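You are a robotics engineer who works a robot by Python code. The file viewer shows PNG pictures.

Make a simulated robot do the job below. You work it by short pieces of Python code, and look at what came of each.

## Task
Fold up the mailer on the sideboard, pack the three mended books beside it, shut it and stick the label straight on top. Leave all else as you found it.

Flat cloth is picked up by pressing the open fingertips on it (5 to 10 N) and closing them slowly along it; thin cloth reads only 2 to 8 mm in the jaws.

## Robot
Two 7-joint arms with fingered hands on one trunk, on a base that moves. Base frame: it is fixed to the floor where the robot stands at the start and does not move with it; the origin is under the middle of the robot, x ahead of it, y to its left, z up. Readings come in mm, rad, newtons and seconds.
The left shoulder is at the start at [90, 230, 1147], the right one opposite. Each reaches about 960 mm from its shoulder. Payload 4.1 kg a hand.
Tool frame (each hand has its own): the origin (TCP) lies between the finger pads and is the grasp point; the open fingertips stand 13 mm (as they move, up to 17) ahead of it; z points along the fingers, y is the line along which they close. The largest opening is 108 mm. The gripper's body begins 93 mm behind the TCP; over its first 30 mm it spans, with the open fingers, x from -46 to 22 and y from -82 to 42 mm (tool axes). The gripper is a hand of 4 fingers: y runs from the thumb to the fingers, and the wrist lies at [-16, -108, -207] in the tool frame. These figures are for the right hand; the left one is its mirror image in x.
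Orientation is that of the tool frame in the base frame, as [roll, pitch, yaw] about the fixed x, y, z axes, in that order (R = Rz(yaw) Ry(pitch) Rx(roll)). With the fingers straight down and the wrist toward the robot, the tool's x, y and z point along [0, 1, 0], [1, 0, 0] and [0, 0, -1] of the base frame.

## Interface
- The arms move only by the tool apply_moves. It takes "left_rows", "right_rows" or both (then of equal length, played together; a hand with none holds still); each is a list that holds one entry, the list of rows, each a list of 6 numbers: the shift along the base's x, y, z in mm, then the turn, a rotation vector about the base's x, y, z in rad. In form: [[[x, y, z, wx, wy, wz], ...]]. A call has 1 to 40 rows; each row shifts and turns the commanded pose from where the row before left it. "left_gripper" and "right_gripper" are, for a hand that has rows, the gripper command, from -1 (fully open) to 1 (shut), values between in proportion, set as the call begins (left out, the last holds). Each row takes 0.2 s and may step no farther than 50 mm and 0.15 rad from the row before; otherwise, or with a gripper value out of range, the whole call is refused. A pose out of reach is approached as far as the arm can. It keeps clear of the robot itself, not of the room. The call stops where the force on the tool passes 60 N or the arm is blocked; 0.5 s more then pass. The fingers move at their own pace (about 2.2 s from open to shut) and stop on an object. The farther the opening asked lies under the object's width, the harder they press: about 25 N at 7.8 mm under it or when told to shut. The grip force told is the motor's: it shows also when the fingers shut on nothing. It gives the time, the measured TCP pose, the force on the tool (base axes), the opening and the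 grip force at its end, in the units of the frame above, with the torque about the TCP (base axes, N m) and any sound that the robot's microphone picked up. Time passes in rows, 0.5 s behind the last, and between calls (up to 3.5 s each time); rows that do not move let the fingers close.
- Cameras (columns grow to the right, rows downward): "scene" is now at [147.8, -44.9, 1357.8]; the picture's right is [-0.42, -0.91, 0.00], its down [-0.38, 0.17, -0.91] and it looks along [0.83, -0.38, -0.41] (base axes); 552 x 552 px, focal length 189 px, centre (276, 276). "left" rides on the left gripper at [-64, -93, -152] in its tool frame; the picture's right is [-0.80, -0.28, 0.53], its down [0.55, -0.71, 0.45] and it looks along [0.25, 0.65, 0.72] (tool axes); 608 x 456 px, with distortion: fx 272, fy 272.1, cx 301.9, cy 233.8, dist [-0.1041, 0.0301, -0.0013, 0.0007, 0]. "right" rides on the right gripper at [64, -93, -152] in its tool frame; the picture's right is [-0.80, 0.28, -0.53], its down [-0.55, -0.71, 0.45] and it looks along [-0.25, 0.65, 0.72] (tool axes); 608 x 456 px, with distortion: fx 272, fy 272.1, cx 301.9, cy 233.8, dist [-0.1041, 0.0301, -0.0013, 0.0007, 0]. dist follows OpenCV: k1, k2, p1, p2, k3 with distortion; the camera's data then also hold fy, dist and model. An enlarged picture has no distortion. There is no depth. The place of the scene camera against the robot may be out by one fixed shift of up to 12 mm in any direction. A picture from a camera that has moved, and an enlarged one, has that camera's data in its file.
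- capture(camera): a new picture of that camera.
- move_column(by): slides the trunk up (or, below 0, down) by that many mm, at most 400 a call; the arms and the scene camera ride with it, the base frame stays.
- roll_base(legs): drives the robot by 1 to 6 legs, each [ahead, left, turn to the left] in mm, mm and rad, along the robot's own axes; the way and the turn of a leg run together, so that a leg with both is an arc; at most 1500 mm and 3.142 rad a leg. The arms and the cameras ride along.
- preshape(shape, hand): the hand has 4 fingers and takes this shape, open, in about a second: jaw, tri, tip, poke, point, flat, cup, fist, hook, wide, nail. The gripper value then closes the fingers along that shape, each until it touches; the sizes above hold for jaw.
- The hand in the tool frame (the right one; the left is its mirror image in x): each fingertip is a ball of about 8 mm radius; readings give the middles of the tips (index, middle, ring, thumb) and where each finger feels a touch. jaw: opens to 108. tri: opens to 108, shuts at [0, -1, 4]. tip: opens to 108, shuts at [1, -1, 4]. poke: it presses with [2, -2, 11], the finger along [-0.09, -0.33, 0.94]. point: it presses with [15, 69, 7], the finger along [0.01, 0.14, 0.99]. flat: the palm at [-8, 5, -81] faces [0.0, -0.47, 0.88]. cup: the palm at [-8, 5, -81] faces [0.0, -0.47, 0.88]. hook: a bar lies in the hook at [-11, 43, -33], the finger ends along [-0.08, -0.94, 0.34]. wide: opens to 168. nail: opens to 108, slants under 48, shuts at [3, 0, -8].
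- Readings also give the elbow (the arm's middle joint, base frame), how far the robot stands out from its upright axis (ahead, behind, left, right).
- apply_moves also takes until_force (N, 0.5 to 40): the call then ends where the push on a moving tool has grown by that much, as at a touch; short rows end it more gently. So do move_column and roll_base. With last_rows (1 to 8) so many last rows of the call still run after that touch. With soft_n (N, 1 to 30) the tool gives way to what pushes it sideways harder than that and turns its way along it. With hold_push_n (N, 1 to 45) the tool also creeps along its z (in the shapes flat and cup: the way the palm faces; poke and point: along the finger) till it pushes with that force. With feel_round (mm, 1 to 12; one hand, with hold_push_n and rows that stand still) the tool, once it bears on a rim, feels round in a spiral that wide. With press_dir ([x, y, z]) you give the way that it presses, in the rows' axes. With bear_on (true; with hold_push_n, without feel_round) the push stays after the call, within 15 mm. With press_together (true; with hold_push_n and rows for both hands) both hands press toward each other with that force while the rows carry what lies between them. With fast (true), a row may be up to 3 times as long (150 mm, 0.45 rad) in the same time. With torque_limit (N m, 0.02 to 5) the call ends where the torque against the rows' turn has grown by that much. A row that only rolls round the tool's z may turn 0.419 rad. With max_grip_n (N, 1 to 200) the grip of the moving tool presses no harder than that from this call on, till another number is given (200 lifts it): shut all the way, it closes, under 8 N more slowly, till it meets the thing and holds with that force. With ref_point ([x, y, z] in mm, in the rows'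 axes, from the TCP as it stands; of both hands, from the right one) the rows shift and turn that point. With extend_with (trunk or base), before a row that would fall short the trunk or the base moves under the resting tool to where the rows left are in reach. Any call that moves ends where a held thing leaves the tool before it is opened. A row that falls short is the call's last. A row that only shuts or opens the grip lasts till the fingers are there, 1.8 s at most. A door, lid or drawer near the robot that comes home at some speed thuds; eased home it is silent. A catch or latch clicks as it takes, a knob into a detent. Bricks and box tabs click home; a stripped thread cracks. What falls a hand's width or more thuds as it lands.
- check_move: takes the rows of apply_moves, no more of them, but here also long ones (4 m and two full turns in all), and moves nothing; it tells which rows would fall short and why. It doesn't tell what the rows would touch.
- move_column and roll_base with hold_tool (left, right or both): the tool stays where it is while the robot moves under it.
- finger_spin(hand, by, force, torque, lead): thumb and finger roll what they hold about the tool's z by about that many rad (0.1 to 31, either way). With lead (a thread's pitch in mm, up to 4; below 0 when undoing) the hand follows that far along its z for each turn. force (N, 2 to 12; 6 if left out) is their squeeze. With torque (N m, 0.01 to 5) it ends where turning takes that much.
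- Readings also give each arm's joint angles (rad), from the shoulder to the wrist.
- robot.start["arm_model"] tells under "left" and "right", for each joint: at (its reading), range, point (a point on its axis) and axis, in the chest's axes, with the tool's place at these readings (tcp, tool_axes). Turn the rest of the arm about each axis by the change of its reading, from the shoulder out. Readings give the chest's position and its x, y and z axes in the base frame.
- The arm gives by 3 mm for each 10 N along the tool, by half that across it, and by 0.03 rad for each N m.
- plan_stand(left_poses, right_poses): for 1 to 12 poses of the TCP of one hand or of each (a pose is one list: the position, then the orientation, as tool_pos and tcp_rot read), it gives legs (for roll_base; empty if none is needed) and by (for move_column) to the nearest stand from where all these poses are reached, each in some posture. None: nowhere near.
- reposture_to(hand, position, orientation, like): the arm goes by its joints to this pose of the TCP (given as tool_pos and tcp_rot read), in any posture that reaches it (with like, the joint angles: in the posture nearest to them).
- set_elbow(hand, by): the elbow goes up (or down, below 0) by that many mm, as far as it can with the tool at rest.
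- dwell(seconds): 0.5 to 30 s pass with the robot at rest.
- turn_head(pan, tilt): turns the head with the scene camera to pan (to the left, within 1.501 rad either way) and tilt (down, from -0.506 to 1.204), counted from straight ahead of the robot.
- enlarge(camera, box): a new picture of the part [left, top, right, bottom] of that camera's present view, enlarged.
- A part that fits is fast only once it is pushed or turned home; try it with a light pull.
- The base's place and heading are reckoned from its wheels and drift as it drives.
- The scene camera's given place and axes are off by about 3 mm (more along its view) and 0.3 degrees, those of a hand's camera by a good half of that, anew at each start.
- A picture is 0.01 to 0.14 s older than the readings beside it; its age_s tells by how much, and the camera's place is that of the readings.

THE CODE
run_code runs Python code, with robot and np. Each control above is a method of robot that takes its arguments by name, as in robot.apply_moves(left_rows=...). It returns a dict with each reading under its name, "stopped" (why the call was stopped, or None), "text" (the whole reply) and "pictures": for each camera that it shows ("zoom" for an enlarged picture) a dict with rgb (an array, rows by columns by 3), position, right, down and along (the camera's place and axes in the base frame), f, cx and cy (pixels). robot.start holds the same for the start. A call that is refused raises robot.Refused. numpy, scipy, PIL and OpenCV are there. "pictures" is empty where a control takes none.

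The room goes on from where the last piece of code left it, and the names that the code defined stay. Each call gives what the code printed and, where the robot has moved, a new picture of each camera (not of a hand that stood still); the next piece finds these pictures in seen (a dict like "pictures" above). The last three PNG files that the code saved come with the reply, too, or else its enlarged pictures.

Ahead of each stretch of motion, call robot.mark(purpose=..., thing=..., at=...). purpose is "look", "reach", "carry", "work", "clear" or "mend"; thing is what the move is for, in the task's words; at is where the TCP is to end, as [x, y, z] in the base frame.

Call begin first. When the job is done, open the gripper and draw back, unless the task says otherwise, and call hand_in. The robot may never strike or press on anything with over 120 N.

Request:
begin()

```text
The code runs in /workdir/runs/start0.
t: 0.0
left_tool_pos: [487.2, 16.6, 1184.6]
left_tcp_rot: [-3.139, -0.001, 1.573]
left_contact_force: [-0.3, -0.5, -0.3]
left_wrist_torque: [-0.01, -0.01, 0.01]
left_opening: 107.4
left_grasp_force: 0.1
left_shape: jaw
left_fingertips: [[-8.7, 61.3, 4.0], [9.3, 61.2, 3.4], [27.9, 62.2, 0.2], [6.9, -60.8, 1.4]]
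left_joint angles: [1.984, 0.876, -1.093, 1.862, -1.606, 1.726, -1.721]
left_elbow: [392.3, 363.5, 1344.7]
right_tool_pos: [405.4, -339.3, 1214.1]
right_tcp_rot: [-3.139, -0.002, 1.569]
right_contact_force: [0.6, -0.2, -0.3]
right_wrist_torque: [-0.04, -0.01, 0.01]
right_opening: 107.7
right_grasp_force: 0.0
right_shape: jaw
right_fingertips: [[9.0, 61.4, 4.1], [-9.9, 62.3, 3.7], [-27.9, 62.2, -0.5], [-7.2, -60.7, 2.7]]
right_joint angles: [0.307, 2.002, 0.421, 1.99, -1.223, 1.464, -2.499]
right_elbow: [87.0, -581.4, 1293.3]
trunk travel left (down, up): [-625.0, 315.0]
robot x, y, heading: [0.7, -1.3, 0.001]
stands out: [569.0, 289.0, 428.0, 664.0]
chest position: [3.5, -1.6, 1117.0]
chest axes: [[1.0, 0.0, -0.0029], [0.0, 1.0, 0.0014], [0.0029, -0.0014, 1.0]]
head pan, tilt: [-0.429, 0.422]
at 0 s; pictures: scene, right, left
```

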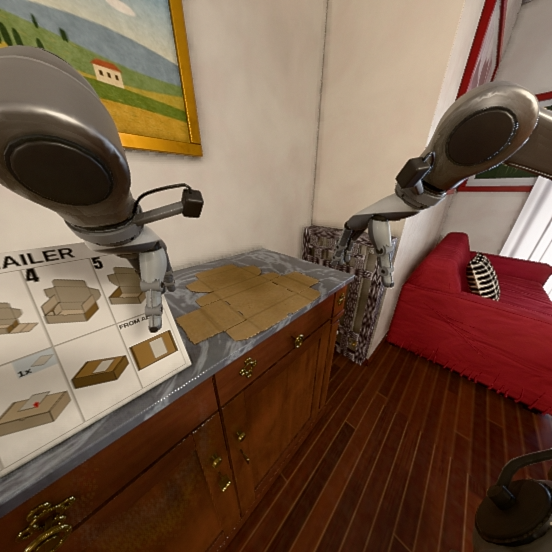

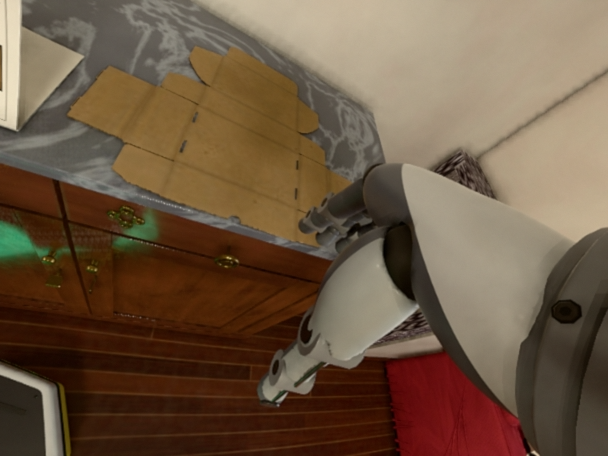

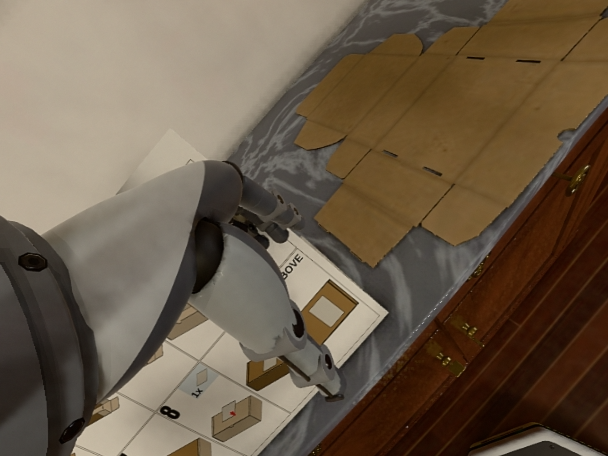

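```python
import json
print(robot.start.keys())
print(robot.start['text'])
for k,p in robot.start['pictures'].items():
    print(k,{a:(b if a!='rgb' else b.shape) for a,b in p.items()})
print(robot.start['arm_model'])
print([m for m in dir(robot) if not m.startswith('_')])
r=robot.enlarge(camera='scene',box=[0,230,200,480])
r2=robot.enlarge(camera='scene',box=[160,230,360,380])
```

```text
dict_keys(['stopped', 'text', 't', 'left_tool_pos', 'left_tcp_rot', 'left_contact_force', 'left_wrist_torque', 'left_opening', 'left_grasp_force', 'left_shape', 'left_fingertips', 'left_joint angles', 'left_elbow', 'right_tool_pos', 'right_tcp_rot', 'right_contact_force', 'right_wrist_torque', 'right_opening', 'right_grasp_force', 'right_shape', 'right_fingertips', 'right_joint angles', 'right_elbow', 'trunk travel left (down, up)', 'robot x, y, heading', 'stands out', 'chest position', 'chest axes', 'head pan, tilt', 'pictures', 'arm_model'])
t: 0.0
left_tool_pos: [487.2, 16.6, 1184.6]
left_tcp_rot: [-3.139, -0.001, 1.573]
left_contact_force: [-0.3, -0.5, -0.3]
left_wrist_torque: [-0.01, -0.01, 0.01]
left_opening: 107.4
left_grasp_force: 0.1
left_shape: jaw
left_fingertips: [[-8.7, 61.3, 4.0], [9.3, 61.2, 3.4], [27.9, 62.2, 0.2], [6.9, -60.8, 1.4]]
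left_joint angles: [1.984, 0.876, -1.093, 1.862, -1.606, 1.726, -1.721]
left_elbow: [392.3, 363.5, 1344.7]
right_tool_pos: [405.4, -339.3, 1214.1]
right_tcp_rot: [-3.139, -0.002, 1.569]
right_contact_force: [0.6, -0.2, -0.3]
right_wrist_torque: [-0.04, -0.01, 0.01]
right_opening: 107.7
right_grasp_force: 0.0
right_shape: jaw
right_fingertips: [[9.0, 61.4, 4.1], [-9.9, 62.3, 3.7], [-27.9, 62.2, -0.5], [-7.2, -60.7, 2.7]]
right_joint angles: [0.307, 2.002, 0.421, 1.99, -1.223, 1.464, -2.499]
right_elbow: [87.0, -581.4, 1293.3]
trunk travel left (down, up): [-625.0, 315.0]
robot x, y, heading: [0.7, -1.3, 0.001]
stands out: [569.0, 289.0, 428.0, 664.0]
chest position: [3.5, -1.6, 1117.0]
chest axes: [[1.0, 0.0, -0.0029], [0.0, 1.0, 0.0014], [0.0029, -0.0014, 1.0]]
head pan, tilt: [-0.429, 0.422]
scene {'position': array([ 147.8,  -44.9, 1357.8]), 'right': array([-0.417 , -0.9089,  0.    ]), 'down': array([-0.3754,  0.1722, -0.9107]), 'along': array([ 0.8278, -0.3798, -0.413 ]), 'f': 189.1, 'cx': 276.0, 'cy': 276.0, 'age_s': 0.031, 'rgb': (552, 552, 3)}
right {'position': array([ 312.4, -276.9, 1368.4]), 'right': array([ 0.2832, -0.799 ,  0.5305]), 'down': array([-0.7062, -0.548 , -0.4483]), 'along': array([ 0.6489, -0.2477, -0.7194]), 'f': 272.0, 'cx': 301.9, 'cy': 233.8, 'fy': 272.1, 'dist': array([-0.1041,  0.0301, -0.0013,  0.0007,  0.    ]), 'model': 'radial', 'age_s': 0.034, 'rgb': (456, 608, 3)}
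left {'position': array([ 394.9,  -47.4, 1337.4]), 'right': array([-0.2831, -0.7982, -0.5318]), 'down': array([-0.7073,  0.5482, -0.4464]), 'along': array([ 0.6479,  0.2497, -0.7197]), 'f': 272.0, 'cx': 301.9, 'cy': 233.8, 'fy': 272.1, 'dist': array([-0.1041,  0.0301, -0.0013,  0.0007,  0.    ]), 'model': 'radial', 'age_s': 0.045, 'rgb': (456, 608, 3)}
{'left': {'at': [1.98392, 0.87546, -1.09205, 1.86192, -1.6064, 1.72631, -1.72177], 'range': [[-1.15192, 2.96706], [-0.40143, 2.56563], [-2.56563, 2.56563], [0.03491, 2.51327], [-2.86234, 2.86234], [-2.00713, 2.00713], [-3.00197, 3.00197]], 'point': [[66.7, 167.2, 0.3], [86.6, 231.8, 29.4], [174.7, 280.2, 85.0], [388.3, 364.9, 226.5], [416.5, 266.4, 267.2], [370.9, 37.3, 276.7], [404.2, 37.2, 232.9]], 'axis': [[0.0009, -0.9557, -0.2942], [-0.4041, -0.2695, 0.8741], [-0.7669, -0.4211, -0.4843], [0.5883, -0.1598, -0.7927], [-0.0255, 0.9761, -0.2157], [0.7868, 0.1527, 0.598], [-0.6053, 0.0015, 0.796]], 'slides': [False, False, False, False, False, False, False], 'tcp': [480.1, 20.7, 70.2], 'tool_axes': [[-0.0011, 1.0, -0.0027], [1.0, 0.0011, 0.0043], [0.0043, -0.0027, -1.0]]}, 'right': {'at': [0.30735, 2.00172, 0.4208, 1.98985, -1.22313, 1.46451, -2.50001], 'range': [[-1.15192, 2.96706], [-0.40143, 2.56563], [-2.56563, 2.56563], [0.03491, 2.51327], [-2.86234, 2.86234], [-2.00713, 2.00713], [-3.00197, 3.00197]], 'point': [[66.7, -164.1, 0.7], [73.3, -237.4, 1.8], [68.6, -341.9, 49.2], [81.3, -578.0, 179.4], [163.4, -538.0, 241.2], [288.9, -352.0, 306.6], [322.2, -352.1, 262.9]], 'axis': [[-0.0009, -0.9549, 0.2968], [-0.9523, -0.0898, -0.2916], [-0.0407, -0.9099, 0.4129], [-0.665, 0.3331, 0.6684], [0.6977, 0.5963, 0.397], [-0.477, 0.8002, -0.3635], [0.6054, -0.0007, -0.7959]], 'slides': [False, False, False, False, False, False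, False], 'tcp': [398.0, -336.1, 100.2], 'tool_axes': [[-0.0009, 1.0, -0.0015], [1.0, 0.0009, 0.0045], [0.0045, -0.0015, -1.0]]}}
['Refused', 'start']
at 0 s; pictures: 002_zoom.png, 003_zoom.png
```

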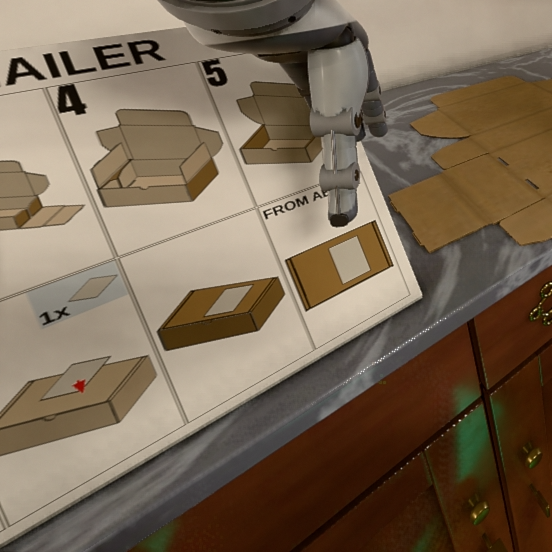

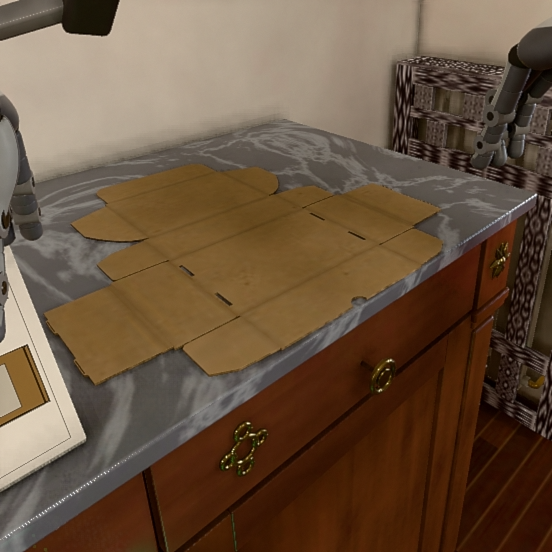

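```python
robot.mark(purpose="look", thing="instruction sheet, books and label", at=[487,17,1185])
r=robot.turn_head(pan=0.65,tilt=0.5)
print(r['text'])
```

```text
t: 1.7
left_tool_pos: [487.0, 17.1, 1184.9]
left_tcp_rot: [-3.139, -0.003, 1.573]
left_contact_force: [0.5, -0.4, -0.3]
left_wrist_torque: [0.01, 0.02, 0.01]
left_opening: 107.4
left_grasp_force: 0.2
left_shape: jaw
left_fingertips: [[-8.7, 61.3, 4.0], [9.3, 61.2, 3.4], [27.9, 62.2, 0.2], [6.9, -60.8, 1.4]]
left_joint angles: [1.984, 0.876, -1.093, 1.861, -1.606, 1.728, -1.723]
left_elbow: [392.3, 363.5, 1344.7]
right_tool_pos: [405.2, -339.0, 1214.1]
right_tcp_rot: [-3.138, -0.002, 1.569]
right_contact_force: [0.9, 0.8, 0.3]
right_wrist_torque: [0.0, 0.03, -0.02]
right_opening: 107.7
right_grasp_force: 0.0
right_shape: jaw
right_fingertips: [[9.0, 61.4, 4.1], [-9.9, 62.3, 3.7], [-27.9, 62.2, -0.5], [-7.2, -60.7, 2.7]]
right_joint angles: [0.307, 2.002, 0.421, 1.99, -1.222, 1.464, -2.499]
right_elbow: [85.8, -581.0, 1297.6]
trunk travel left (down, up): [-625.0, 315.0]
robot x, y, heading: [0.7, -1.3, 0.001]
stands out: [569.0, 289.0, 428.0, 664.0]
chest position: [3.4, -1.5, 1117.0]
chest axes: [[1.0, 0.0, -0.0029], [0.0, 1.0, 0.0013], [0.0029, -0.0013, 1.0]]
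head pan, tilt: [0.648, 0.501]
at 2 s; pictures: scene
```

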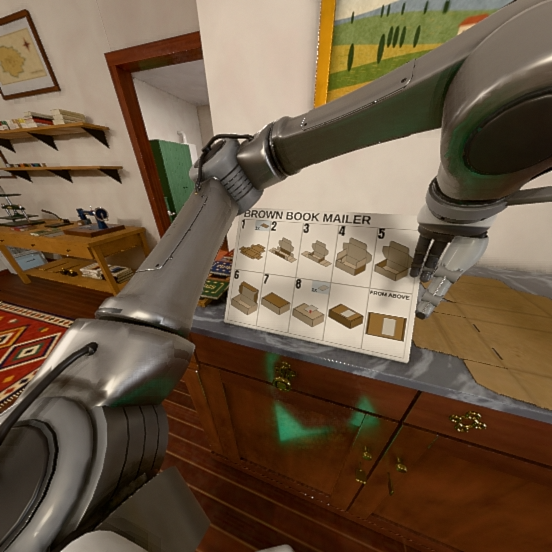

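```python
r=robot.enlarge(camera='scene',box=[225,200,335,310])
r=robot.enlarge(camera='scene',box=[315,200,425,310])
r=robot.enlarge(camera='scene',box=[220,260,330,370])
r=robot.enlarge(camera='scene',box=[315,260,425,370])
r=robot.enlarge(camera='scene',box=[170,235,270,335])
```

```text
at 2 s; pictures: 008_zoom.png, 009_zoom.png, 010_zoom.png
```

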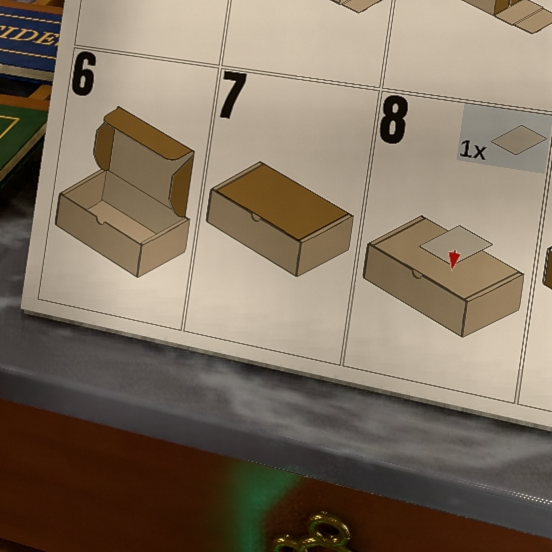

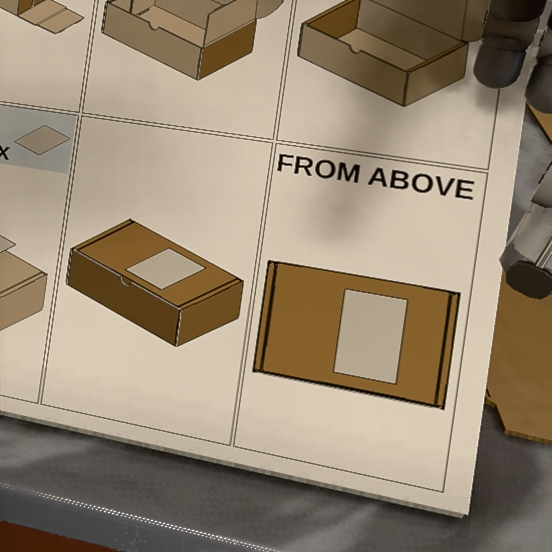

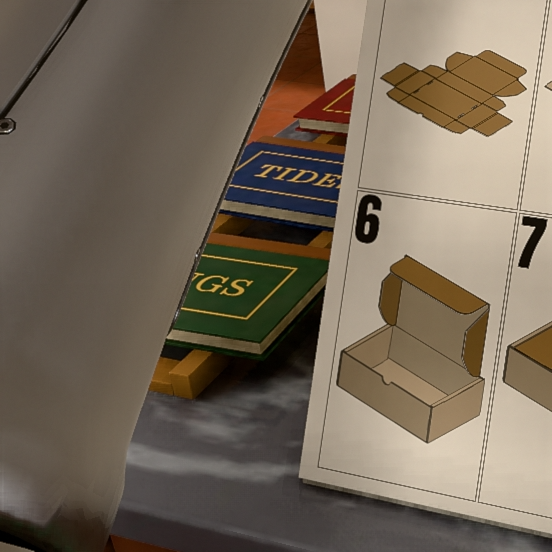

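```python
r=robot.enlarge(camera='scene',box=[228,210,298,280])
r=robot.enlarge(camera='scene',box=[268,215,338,285])
r=robot.enlarge(camera='scene',box=[330,210,420,300])
```

```text
at 2 s; pictures: 011_zoom.png, 012_zoom.png, 013_zoom.png
```

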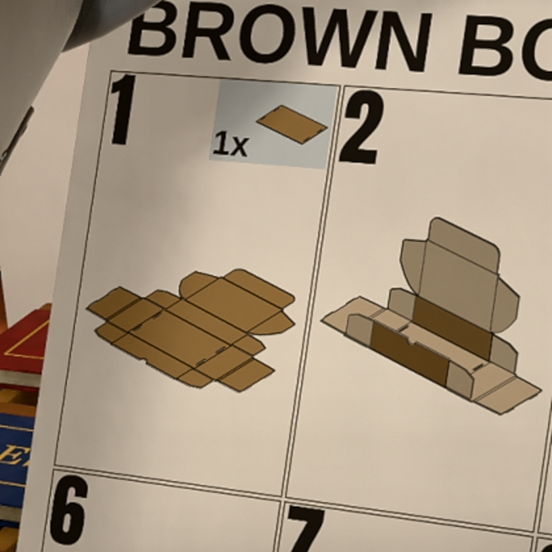

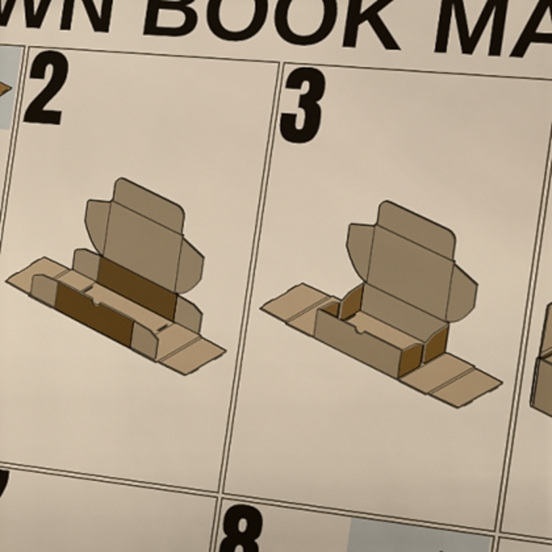

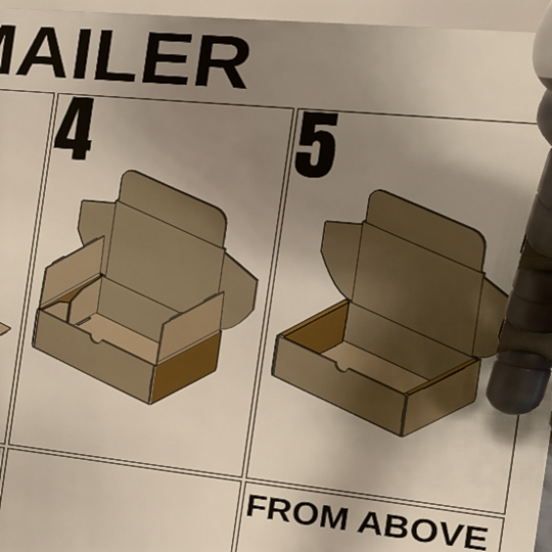

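```python
import numpy as np, cv2
from PIL import Image, ImageDraw
from scipy.spatial.transform import Rotation as Rot
np.set_printoptions(precision=1,suppress=True,linewidth=160)
def ray(p,u,v):
    if 'dist' in p and p.get('dist') is not None and np.any(np.array(p['dist'])!=0):
        K=np.array([[p['f'],0,p['cx']],[0,p.get('fy',p['f']),p['cy']],[0,0,1]])
        x,y=cv2.undistortPointsIter(np.array([[[u,v]]],float),K,np.array(p['dist'],float),None,None,(3,100,1e-9))[0,0]
    else:
        x=(u-p['cx'])/p['f'];y=(v-p['cy'])/p.get('fy',p['f'])
    d=np.array(p['right'])*x+np.array(p['down'])*y+np.array(p['along'])
    return np.array(p['position'],float),d/np.linalg.norm(d)
def onz(p,u,v,z):
    o,d=ray(p,u,v);return o+d*(z-o[2])/d[2]
def onplane(p,u,v,P0,n):
    o,d=ray(p,u,v);n=np.array(n,float);return o+d*((np.array(P0)-o)@n)/(d@n)
def proj(p,X):
    X=np.atleast_2d(np.array(X,float))-np.array(p['position'])
    z=X@np.array(p['along']);x=X@np.array(p['right'])/z;y=X@np.array(p['down'])/z
    if 'dist' in p and p.get('dist') is not None:
        k1,k2,p1,p2,k3=p['dist'];r2=x*x+y*y;k=1+k1*r2+k2*r2*r2+k3*r2**3
        x,y=x*k+2*p1*x*y+p2*(r2+2*x*x),y*k+p1*(r2+2*y*y)+2*p2*x*y
    return np.stack([p['f']*x+p['cx'],p.get('fy',p['f'])*y+p['cy']],1)
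def tri(*obs):
    A=np.zeros((3,3));b=np.zeros(3);rs=[]
    for p,u,v in obs:
        o,d=ray(p,u,v);M=np.eye(3)-np.outer(d,d);A+=M;b+=M@o;rs.append((o,M))
    X=np.linalg.solve(A,b)
    return X,[round(float(np.linalg.norm(M@(X-o))),1) for o,M in rs]
def zoom(cam,box):
    return robot.enlarge(camera=cam,box=[int(b) for b in box])['pictures']['zoom']
def cap(cam):
    return robot.capture(camera=cam)['pictures'][cam]
S0=robot.start['pictures']
zR=zoom('right',[50,10,370,330])
zL=zoom('left',[280,0,608,328])
print({a:(b if a!='rgb' else b.shape) for a,b in zR.items()})
print({a:(b if a!='rgb' else b.shape) for a,b in zL.items()})
```

```text
{'position': array([ 312.4, -276.7, 1368.6]), 'right': array([ 0.3, -0.8,  0.5]), 'down': array([-0.7, -0.5, -0.4]), 'along': array([ 0.6, -0.2, -0.7]), 'f': 353.0, 'cx': 436.5, 'cy': 317.6, 'age_s': 0.047, 'rgb': (454, 608, 3)}
{'position': array([ 394.9,  -47. , 1337.7]), 'right': array([-0.3, -0.8, -0.5]), 'down': array([-0.7,  0.5, -0.4]), 'along': array([ 0.6,  0.3, -0.7]), 'f': 346.2, 'cx': 171.3, 'cy': 322.0, 'age_s': 0.025, 'rgb': (454, 608, 3)}
at 2 s; pictures: 014_zoom.png, 015_zoom.png
```

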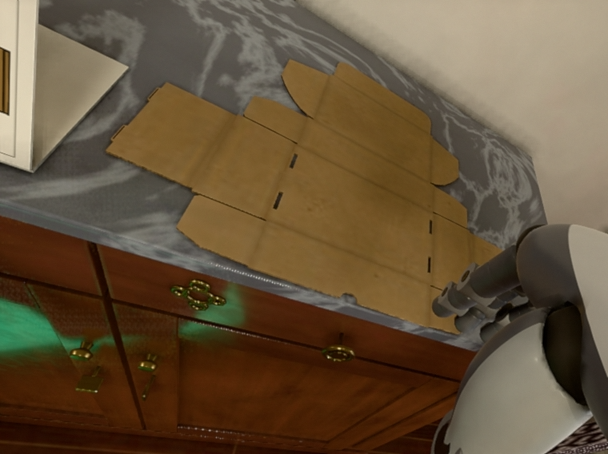

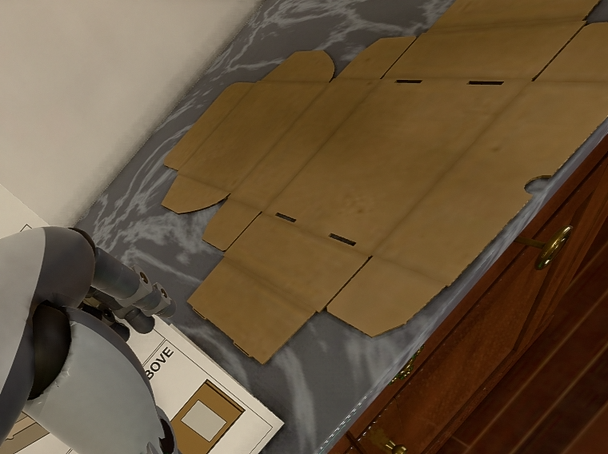

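```python
for a,b in [((294,161),(286,217)),((278,200),(342.5,239)),((431,226.5),(409,82)),((429,264.5),(486,83)),((107,152),(263,364)),((166,82),(188,302))]:
    print(tri((zR,*a),(zL,*b)))
def ortho(p,z,x0,x1,y0,y1,s=1.5,grid=50,name=None):
    # image up = +x, image left = +y
    H=int((x1-x0)*s);W=int((y1-y0)*s)
    xs=x1-(np.arange(H)+.5)/s;ys=y1-(np.arange(W)+.5)/s
    X,Y=np.meshgrid(xs,ys,indexing='ij')
    P=np.stack([X.ravel(),Y.ravel(),np.full(X.size,z)],1)
    uv=proj(p,P).reshape(H,W,2).astype(np.float32)
    im=cv2.remap(np.ascontiguousarray(p['rgb']),uv[...,0]-.5,uv[...,1]-.5,cv2.INTER_CUBIC)
    I=Image.fromarray(im);d=ImageDraw.Draw(I,'RGBA')
    if grid:
        for x in range(int(np.ceil(x0/grid))*grid,int(x1),grid):
            d.line([(0,(x1-x)*s),(W,(x1-x)*s)],fill=(0,255,255,70));d.text((2,(x1-x)*s),str(x),fill=(0,255,255,255))
        for y in range(int(np.ceil(y0/grid))*grid,int(y1),grid):
            d.line([((y1-y)*s,0),((y1-y)*s,H)],fill=(0,255,255,70));d.text(((y1-y)*s+2,2),str(y),fill=(0,255,255,255))
    if name:I.save(name)
    return I
```

```text
(array([ 720.5, -123.4, 1014.5]), [0.2, 0.2])
(array([ 643.3, -148.2, 1015.1]), [0.5, 0.5])
(array([ 790.2, -330.8, 1013. ]), [0.8, 0.8])
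(array([ 712.7, -355.9, 1013.2]), [0.0, 0.0])
(array([ 566.3,   -9.3, 1013.2]), [0.9, 0.9])
(array([ 694.8,   33.1, 1017.8]), [0.2, 0.2])
at 2 s; pictures: none, as the robot has not moved
```

```python
ortho(zR,1014,500,1020,-560,100,s=1.6,name='oR.png')
ortho(zL,1014,500,1020,-560,100,s=1.6,name='oL.png')
ortho(S0['scene'],1014,350,1200,-750,300,s=1.0,name='oS.png')
```

```text
at 2 s; pictures: oR.png, oL.png, oS.png
```

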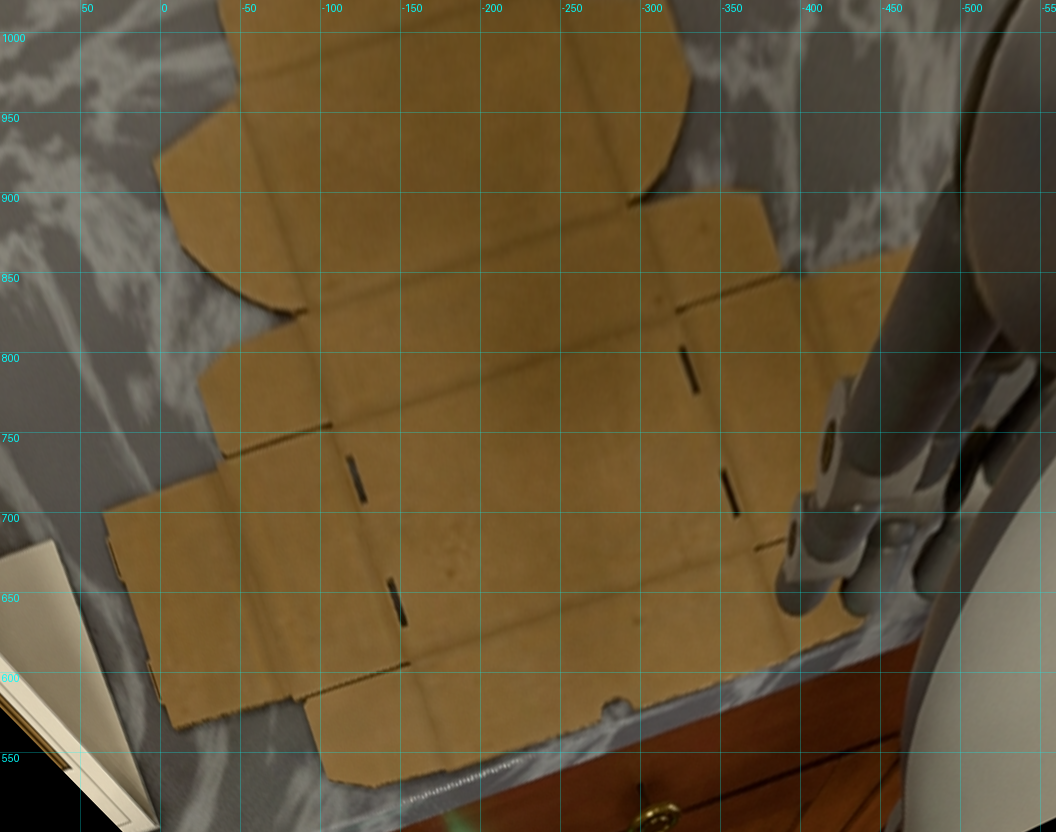

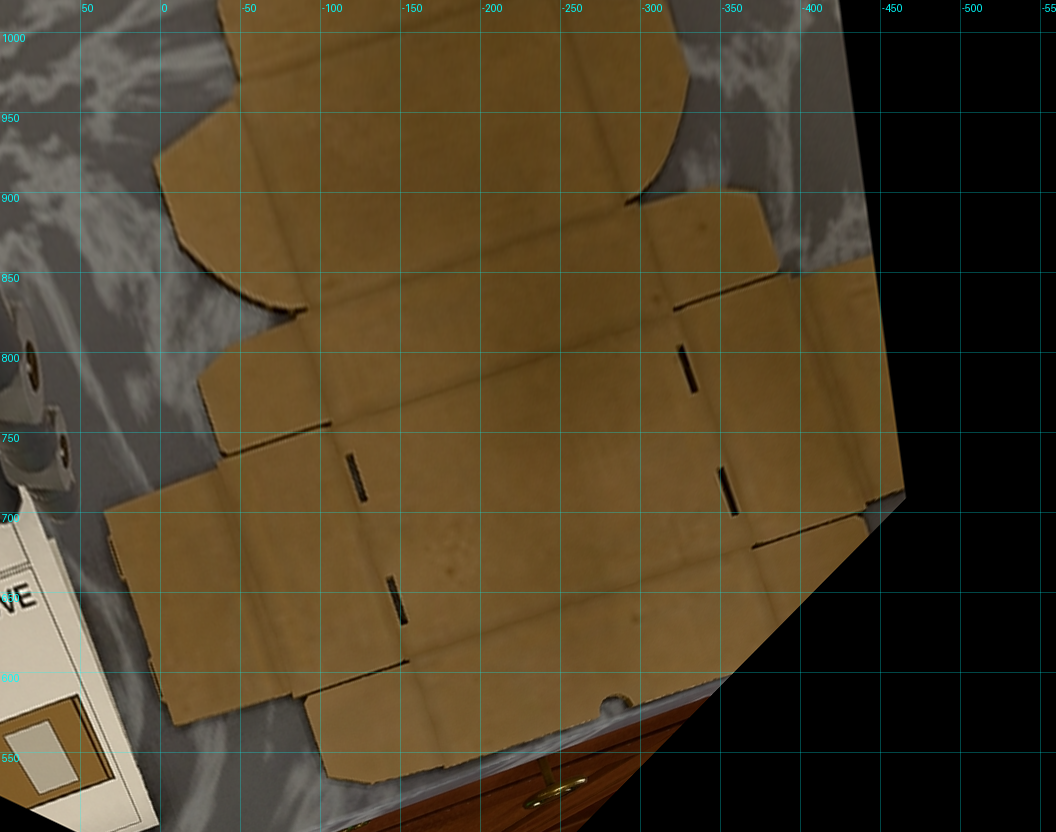

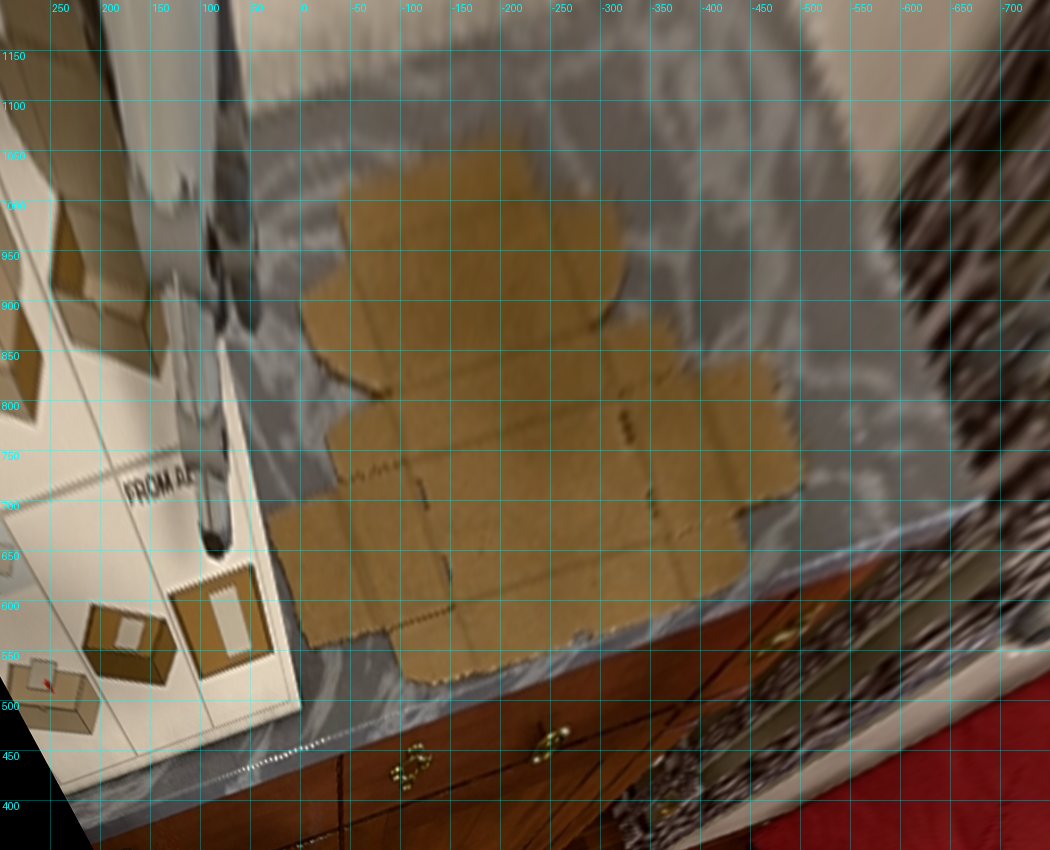

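```python
class Fr:
    def __init__(s,o,a):
        s.o=np.array(o,float);s.a=a;s.R=Rot.from_euler('z',a).as_matrix()
    def w(s,p): return np.array(p,float)@s.R.T+s.o
    def l(s,p): return (np.array(p,float)-s.o)@s.R
B=Fr([716.7,-239.6,1014],np.radians(18.3))
def orthoF(ps,F,z,x0,x1,y0,y1,s=1.5,grid=50,name=None,gain=1.0):
    if isinstance(ps,dict): ps=[ps]
    H=int((x1-x0)*s);W=int((y1-y0)*s)
    xs=x1-(np.arange(H)+.5)/s;ys=y1-(np.arange(W)+.5)/s
    X,Y=np.meshgrid(xs,ys,indexing='ij')
    P=F.w(np.stack([X.ravel(),Y.ravel(),np.full(X.size,z)],1))
    out=np.zeros((H,W,3),np.uint8)
    for p in ps:
        uv=proj(p,P).reshape(H,W,2).astype(np.float32)
        im=cv2.remap(np.ascontiguousarray(p['rgb']),uv[...,0]-.5,uv[...,1]-.5,cv2.INTER_CUBIC)
        h,w=p['rgb'].shape[:2]
        m=(uv[...,0]>2)&(uv[...,0]<w-2)&(uv[...,1]>2)&(uv[...,1]<h-2)&(((P-p['position'])@p['along']).reshape(H,W)>0)
        out[m]=im[m]
    out=np.clip(out.astype(float)*gain,0,255).astype(np.uint8)
    I=Image.fromarray(out);d=ImageDraw.Draw(I,'RGBA')
    if grid:
        for x in range(int(np.ceil(x0/grid))*grid,int(x1),grid):
            d.line([(0,(x1-x)*s),(W,(x1-x)*s)],fill=(0,255,255,50));d.text((2,(x1-x)*s),str(x),fill=(0,255,255,255))
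        for y in range(int(np.ceil(y0/grid))*grid,int(y1),grid):
            d.line([((y1-y)*s,0),((y1-y)*s,H)],fill=(0,255,255,50));d.text(((y1-y)*s+2,2),str(y),fill=(0,255,255,255))
    if name:I.save(name)
    return I
zRs=[zoom('right',b) for b in [[60,50,220,170],[160,30,320,150],[100,130,260,250],[220,130,380,250],[200,70,360,190]]]
zLs=[zoom('left',b) for b in [[290,20,450,140],[300,140,460,270],[420,0,608,140],[410,110,608,260]]]
orthoF([zR]+zRs,B,0,-200,420,-320,320,s=1.6,name='oR.png',gain=1.4)
orthoF([zL]+zLs,B,0,-200,420,-320,320,s=1.6,name='oL.png',gain=1.4)
```

```text
at 2 s; pictures: oR.png, oL.png
```

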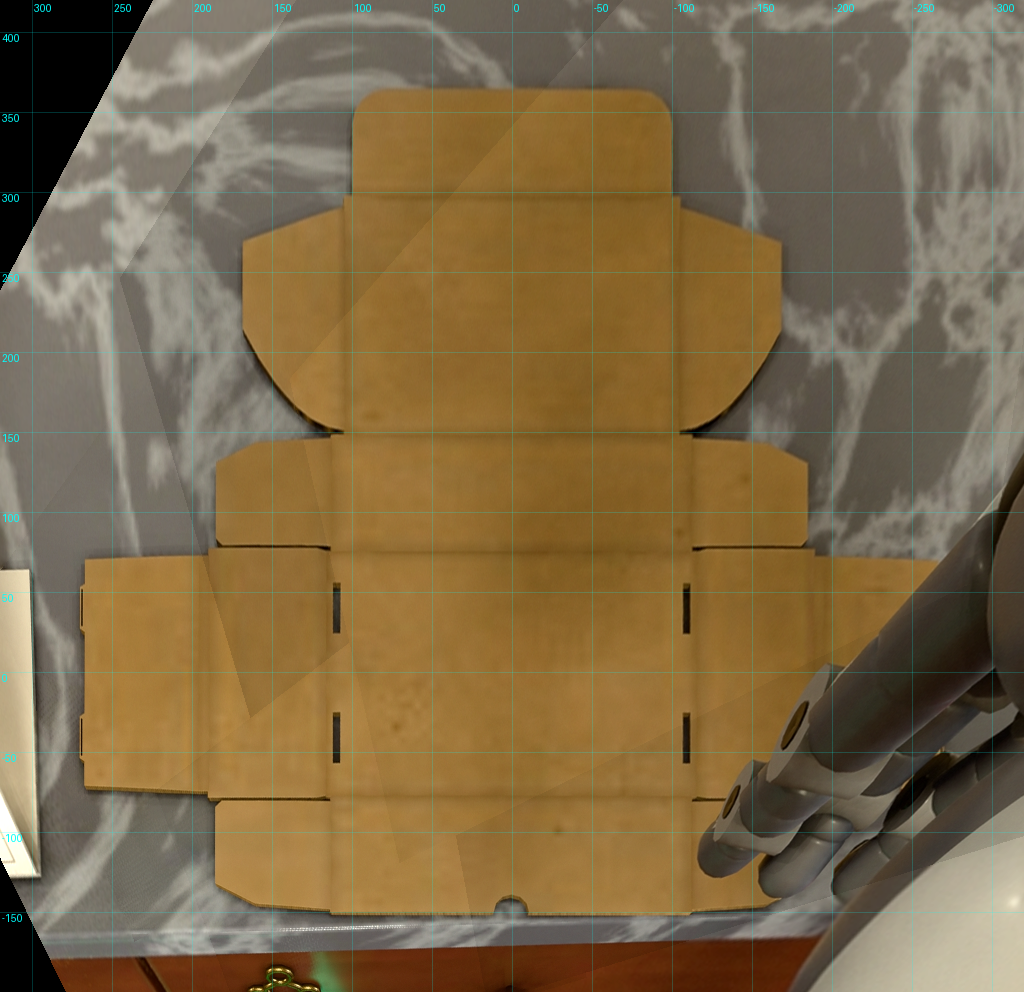

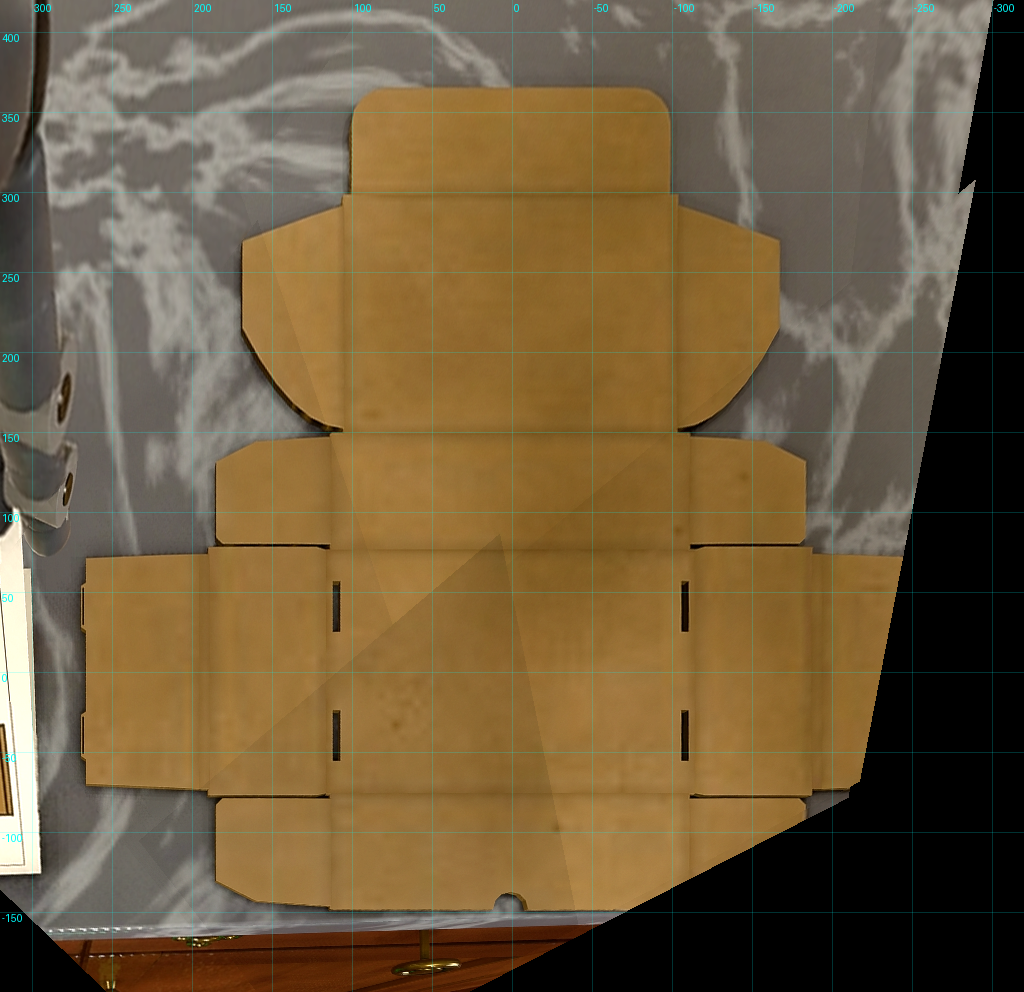

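```python
a=zoom('scene',[400,200,500,330])
b=zoom('right',[285,185,365,255])
c=zoom('left',[230,170,320,260])
```

```text
at 2 s; pictures: 025_zoom.png, 026_zoom.png, 027_zoom.png
```

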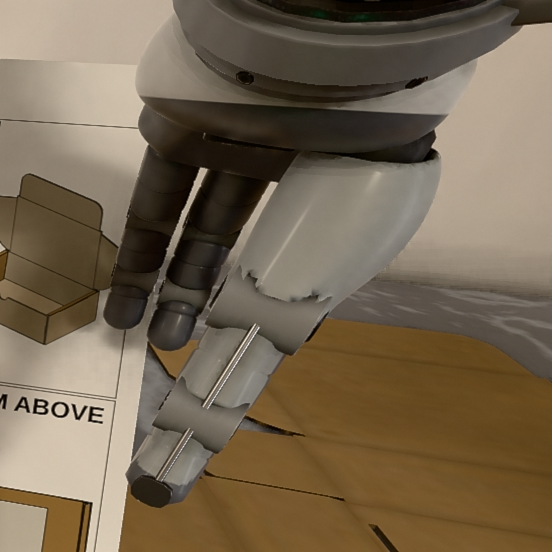

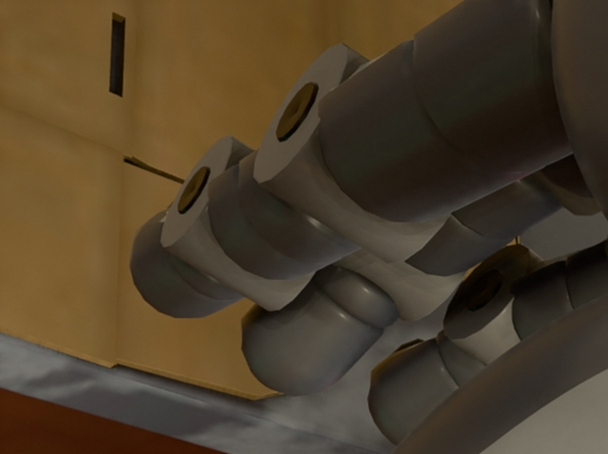

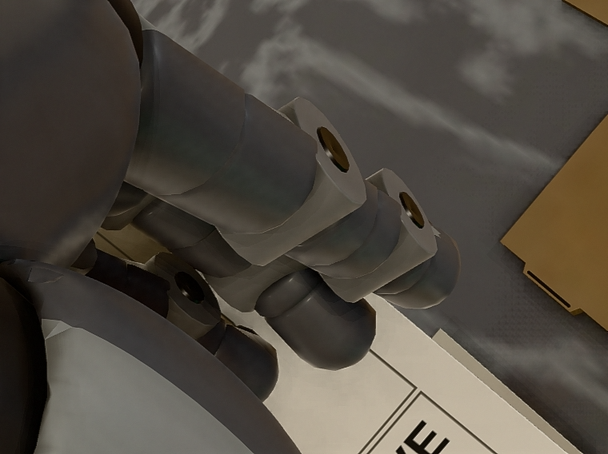

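```python
a=zoom('right',[55,60,135,130])
b=zoom('left',[540,105,608,165])
c=zoom('left',[280,90,370,170])
```

```text
at 2 s; pictures: 028_zoom.png, 029_zoom.png, 030_zoom.png
```

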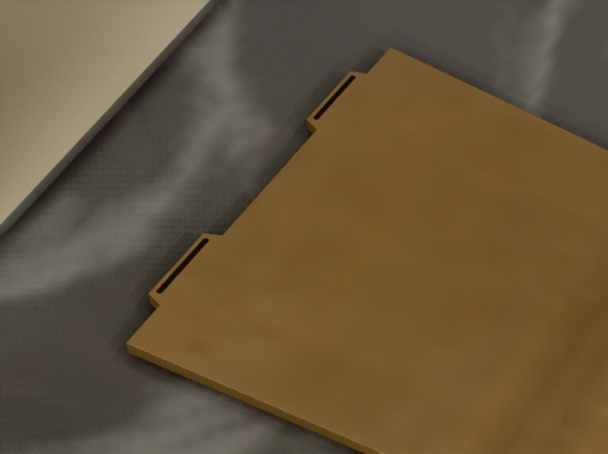

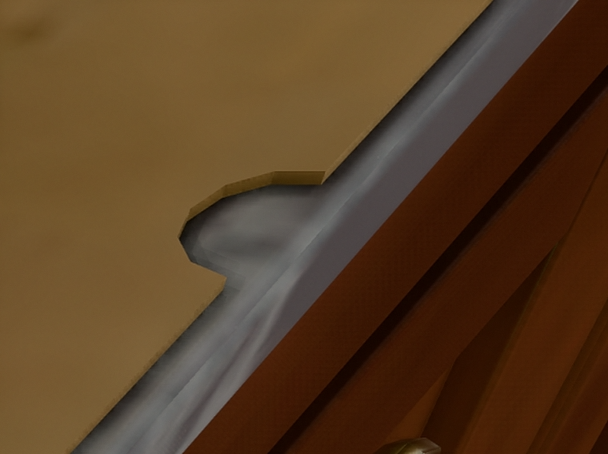

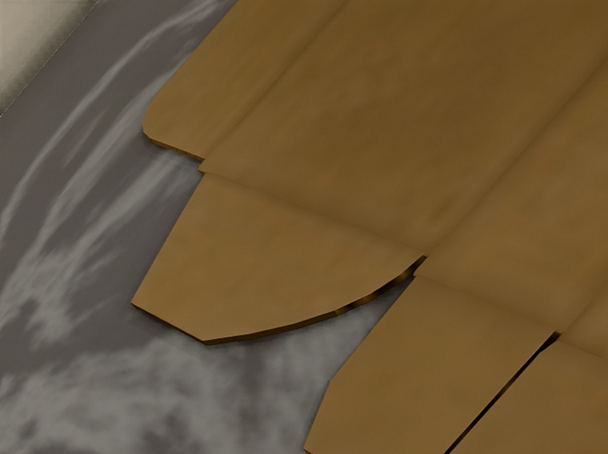

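```python
import os
print(os.listdir('.'))
print(Image.open('003_zoom.png').info)
```

```text
['now.json', '.link', '.new', '.mark', '.shown', 'oL.png', 'printed.txt', 'oS.png', 'pics', 'oR.png']
Traceback (most recent call last):
  File "code11", line 4, in <module>
    print(Image.open('003_zoom.png').info)
          ~~~~~~~~~~^^^^^^^^^^^^^^^^
FileNotFoundError: [Errno 2] No such file or directory: '003_zoom.png'
at 2 s; pictures: none, as the robot has not moved
```

```python
sA=zoom('scene',[400,260,552,412])
sB=zoom('scene',[210,180,430,400])
orthoF([sA],B,0,-200,420,-320,320,s=1.6,name='oS.png',gain=1.3)
Image.fromarray(sB['rgb']).save('sB.png')
```

```text
at 2 s; pictures: oS.png, sB.png
```

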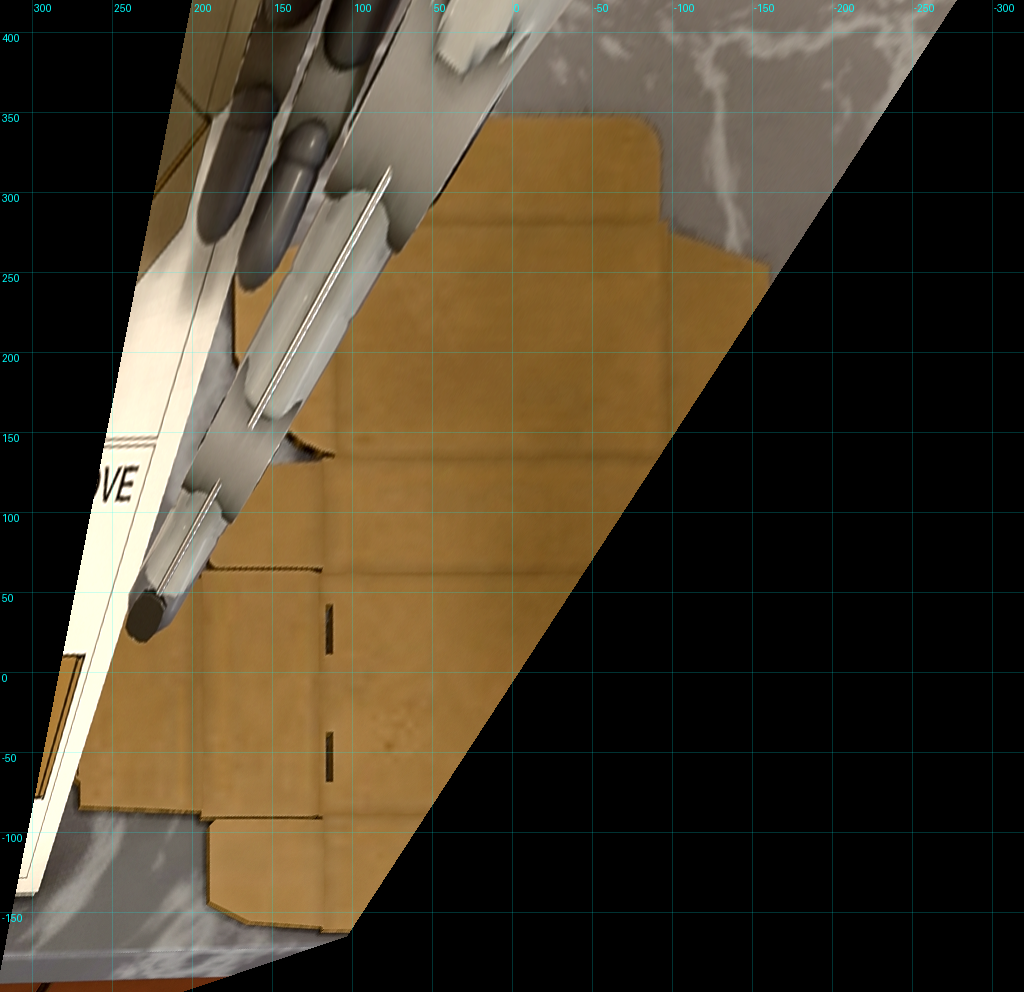

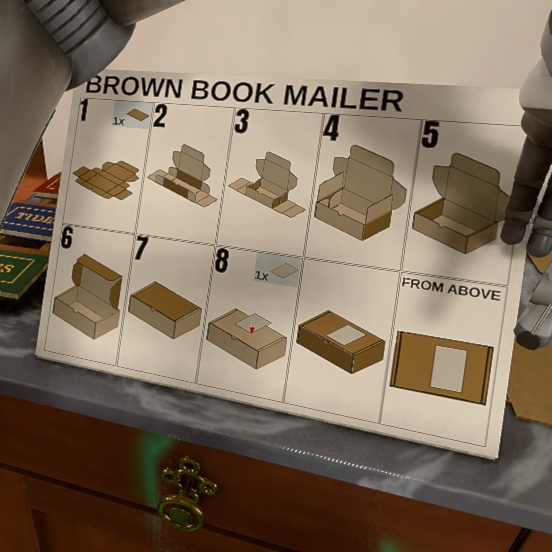

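```python
def shifted(p,d):
    q=dict(p);q['position']=np.array(p['position'])+np.array(d);return q
dS=B.R@np.array([12,-4,2.])
sB2=shifted(sB,dS)
bl=B.l(onz(sB2,36,357,1011));br=B.l(onz(sB2,498,459,1011))
print('stand bottom',bl,br)
print('top right',B.l(onplane(sB2,522,90,B.w(br),B.R@[0,1,0])),'top left',B.l(onplane(sB2,79,70,B.w(bl),B.R@[0,1,0])))
print('top right by left cam',B.l(onplane(S0['left'],170,129,B.w(br),B.R@[0,1,0])))
print('edge',[B.l(onz(sB2,*uv,1011)) for uv in [(0,377),(280,447),(550,512)]])
s0=shifted(S0['scene'],dS)
print('corners',[B.l(onz(s0,*uv,1011)) for uv in [(354,276),(263,248),(170,272)]])
print('wall corner floor', [B.l(onz(s0,*uv,0)) for uv in [(365,365),(388,342),(552,415),(360,365)]])
print('picture low corner', B.l(onplane(s0,202,156,B.w([440,0,0]),B.R@[1,0,0])))
print('robot',B.l([0,0,0]))
AM=robot.start['arm_model']
def fk(hand,q):
    m=AM[hand];R=np.eye(3);t=np.zeros(3);pts=[];axs=[]
    for i in range(7):
        p=R@np.array(m['point'][i])+t;a=R@np.array(m['axis'][i]);a=a/np.linalg.norm(a)
        pts.append(p);axs.append(a)
        Ri=Rot.from_rotvec(a*(q[i]-m['at'][i])).as_matrix()
        R=Ri@R;t=Ri@(t-p)+p
    return R@np.array(m['tcp'])+t, R@np.array(m['tool_axes']).T, np.array(pts), np.array(axs)
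for h in ['left','right']:
    p,R,pts,axs=fk(h,[0,0,0,0,0,0,0]);print(h,p,'\n',np.round(R,2).tolist(),'\n',pts,'\n',np.round(axs,2).tolist())
```

```text
stand bottom [-137.8  710.4   -3. ] [-121.3  289.7   -3. ]
top right [109.4 289.7 244.5] top left [  6.  710.4 258.1]
top right by left cam [-149.6  289.7  300.8]
edge [array([-173.6,  728.4,   -3. ]), array([-166.5,  458.4,   -3. ]), array([-159.2,  265.1,   -3. ])]
corners [array([-141.3, -419.6,   -3. ]), array([ 483.9, -407.8,   -3. ]), array([467.6, 168. ,  -3. ])]
wall corner floor [array([ -137.8,  -985.8, -1014. ]), array([ -173.7, -1419. , -1014. ]), array([-1157.9, -1502.4, -1014. ]), array([ -108.7,  -954.5, -1014. ])]
picture low corner [440.  -53.7 478.7]
robot [ -605.2   452.5 -1014. ]
left [  31.2  288.6 -943.6] 
 [[-0.0, 0.8, -0.6], [1.0, -0.0, -0.0], [-0.0, -0.6, -0.8]] 
 [[  66.7  167.2    0.3]
 [  66.7  240.8    0.1]
 [  67.   240.7 -114.7]
 [  99.3  240.3 -382.7]
 [  68.1  240.1 -488.4]
 [  68.7  305.  -713. ]
 [  68.9  304.9 -768. ]] 
 [[0.0, -0.96, -0.29], [1.0, -0.0, 0.0], [-0.0, 0.0, 1.0], [-0.0, -1.0, 0.0], [-0.0, 0.0, 1.0], [0.0, -1.0, 0.0], [-0.0, 0.0, 1.0]]
right [  31.4 -287.8 -942.6] 
 [[0.0, 0.8, -0.6], [1.0, -0.0, -0.0], [-0.0, -0.6, -0.8]] 
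 [[  66.7 -164.1    0.7]
 [  66.7 -237.7    0.8]
 [  67.  -237.8 -114. ]
 [  99.4 -238.1 -382. ]
 [  68.2 -238.3 -487.8]
 [  68.8 -303.8 -712.1]
 [  69.  -303.8 -767.1]] 
 [[-0.0, -0.95, 0.3], [-1.0, -0.0, -0.0], [0.0, -0.0, -1.0], [0.0, -1.0, 0.0], [0.0, -0.0, -1.0], [-0.0, -1.0, 0.0], [0.0, -0.0, -1.0]]
at 2 s; pictures: none, as the robot has not moved
```

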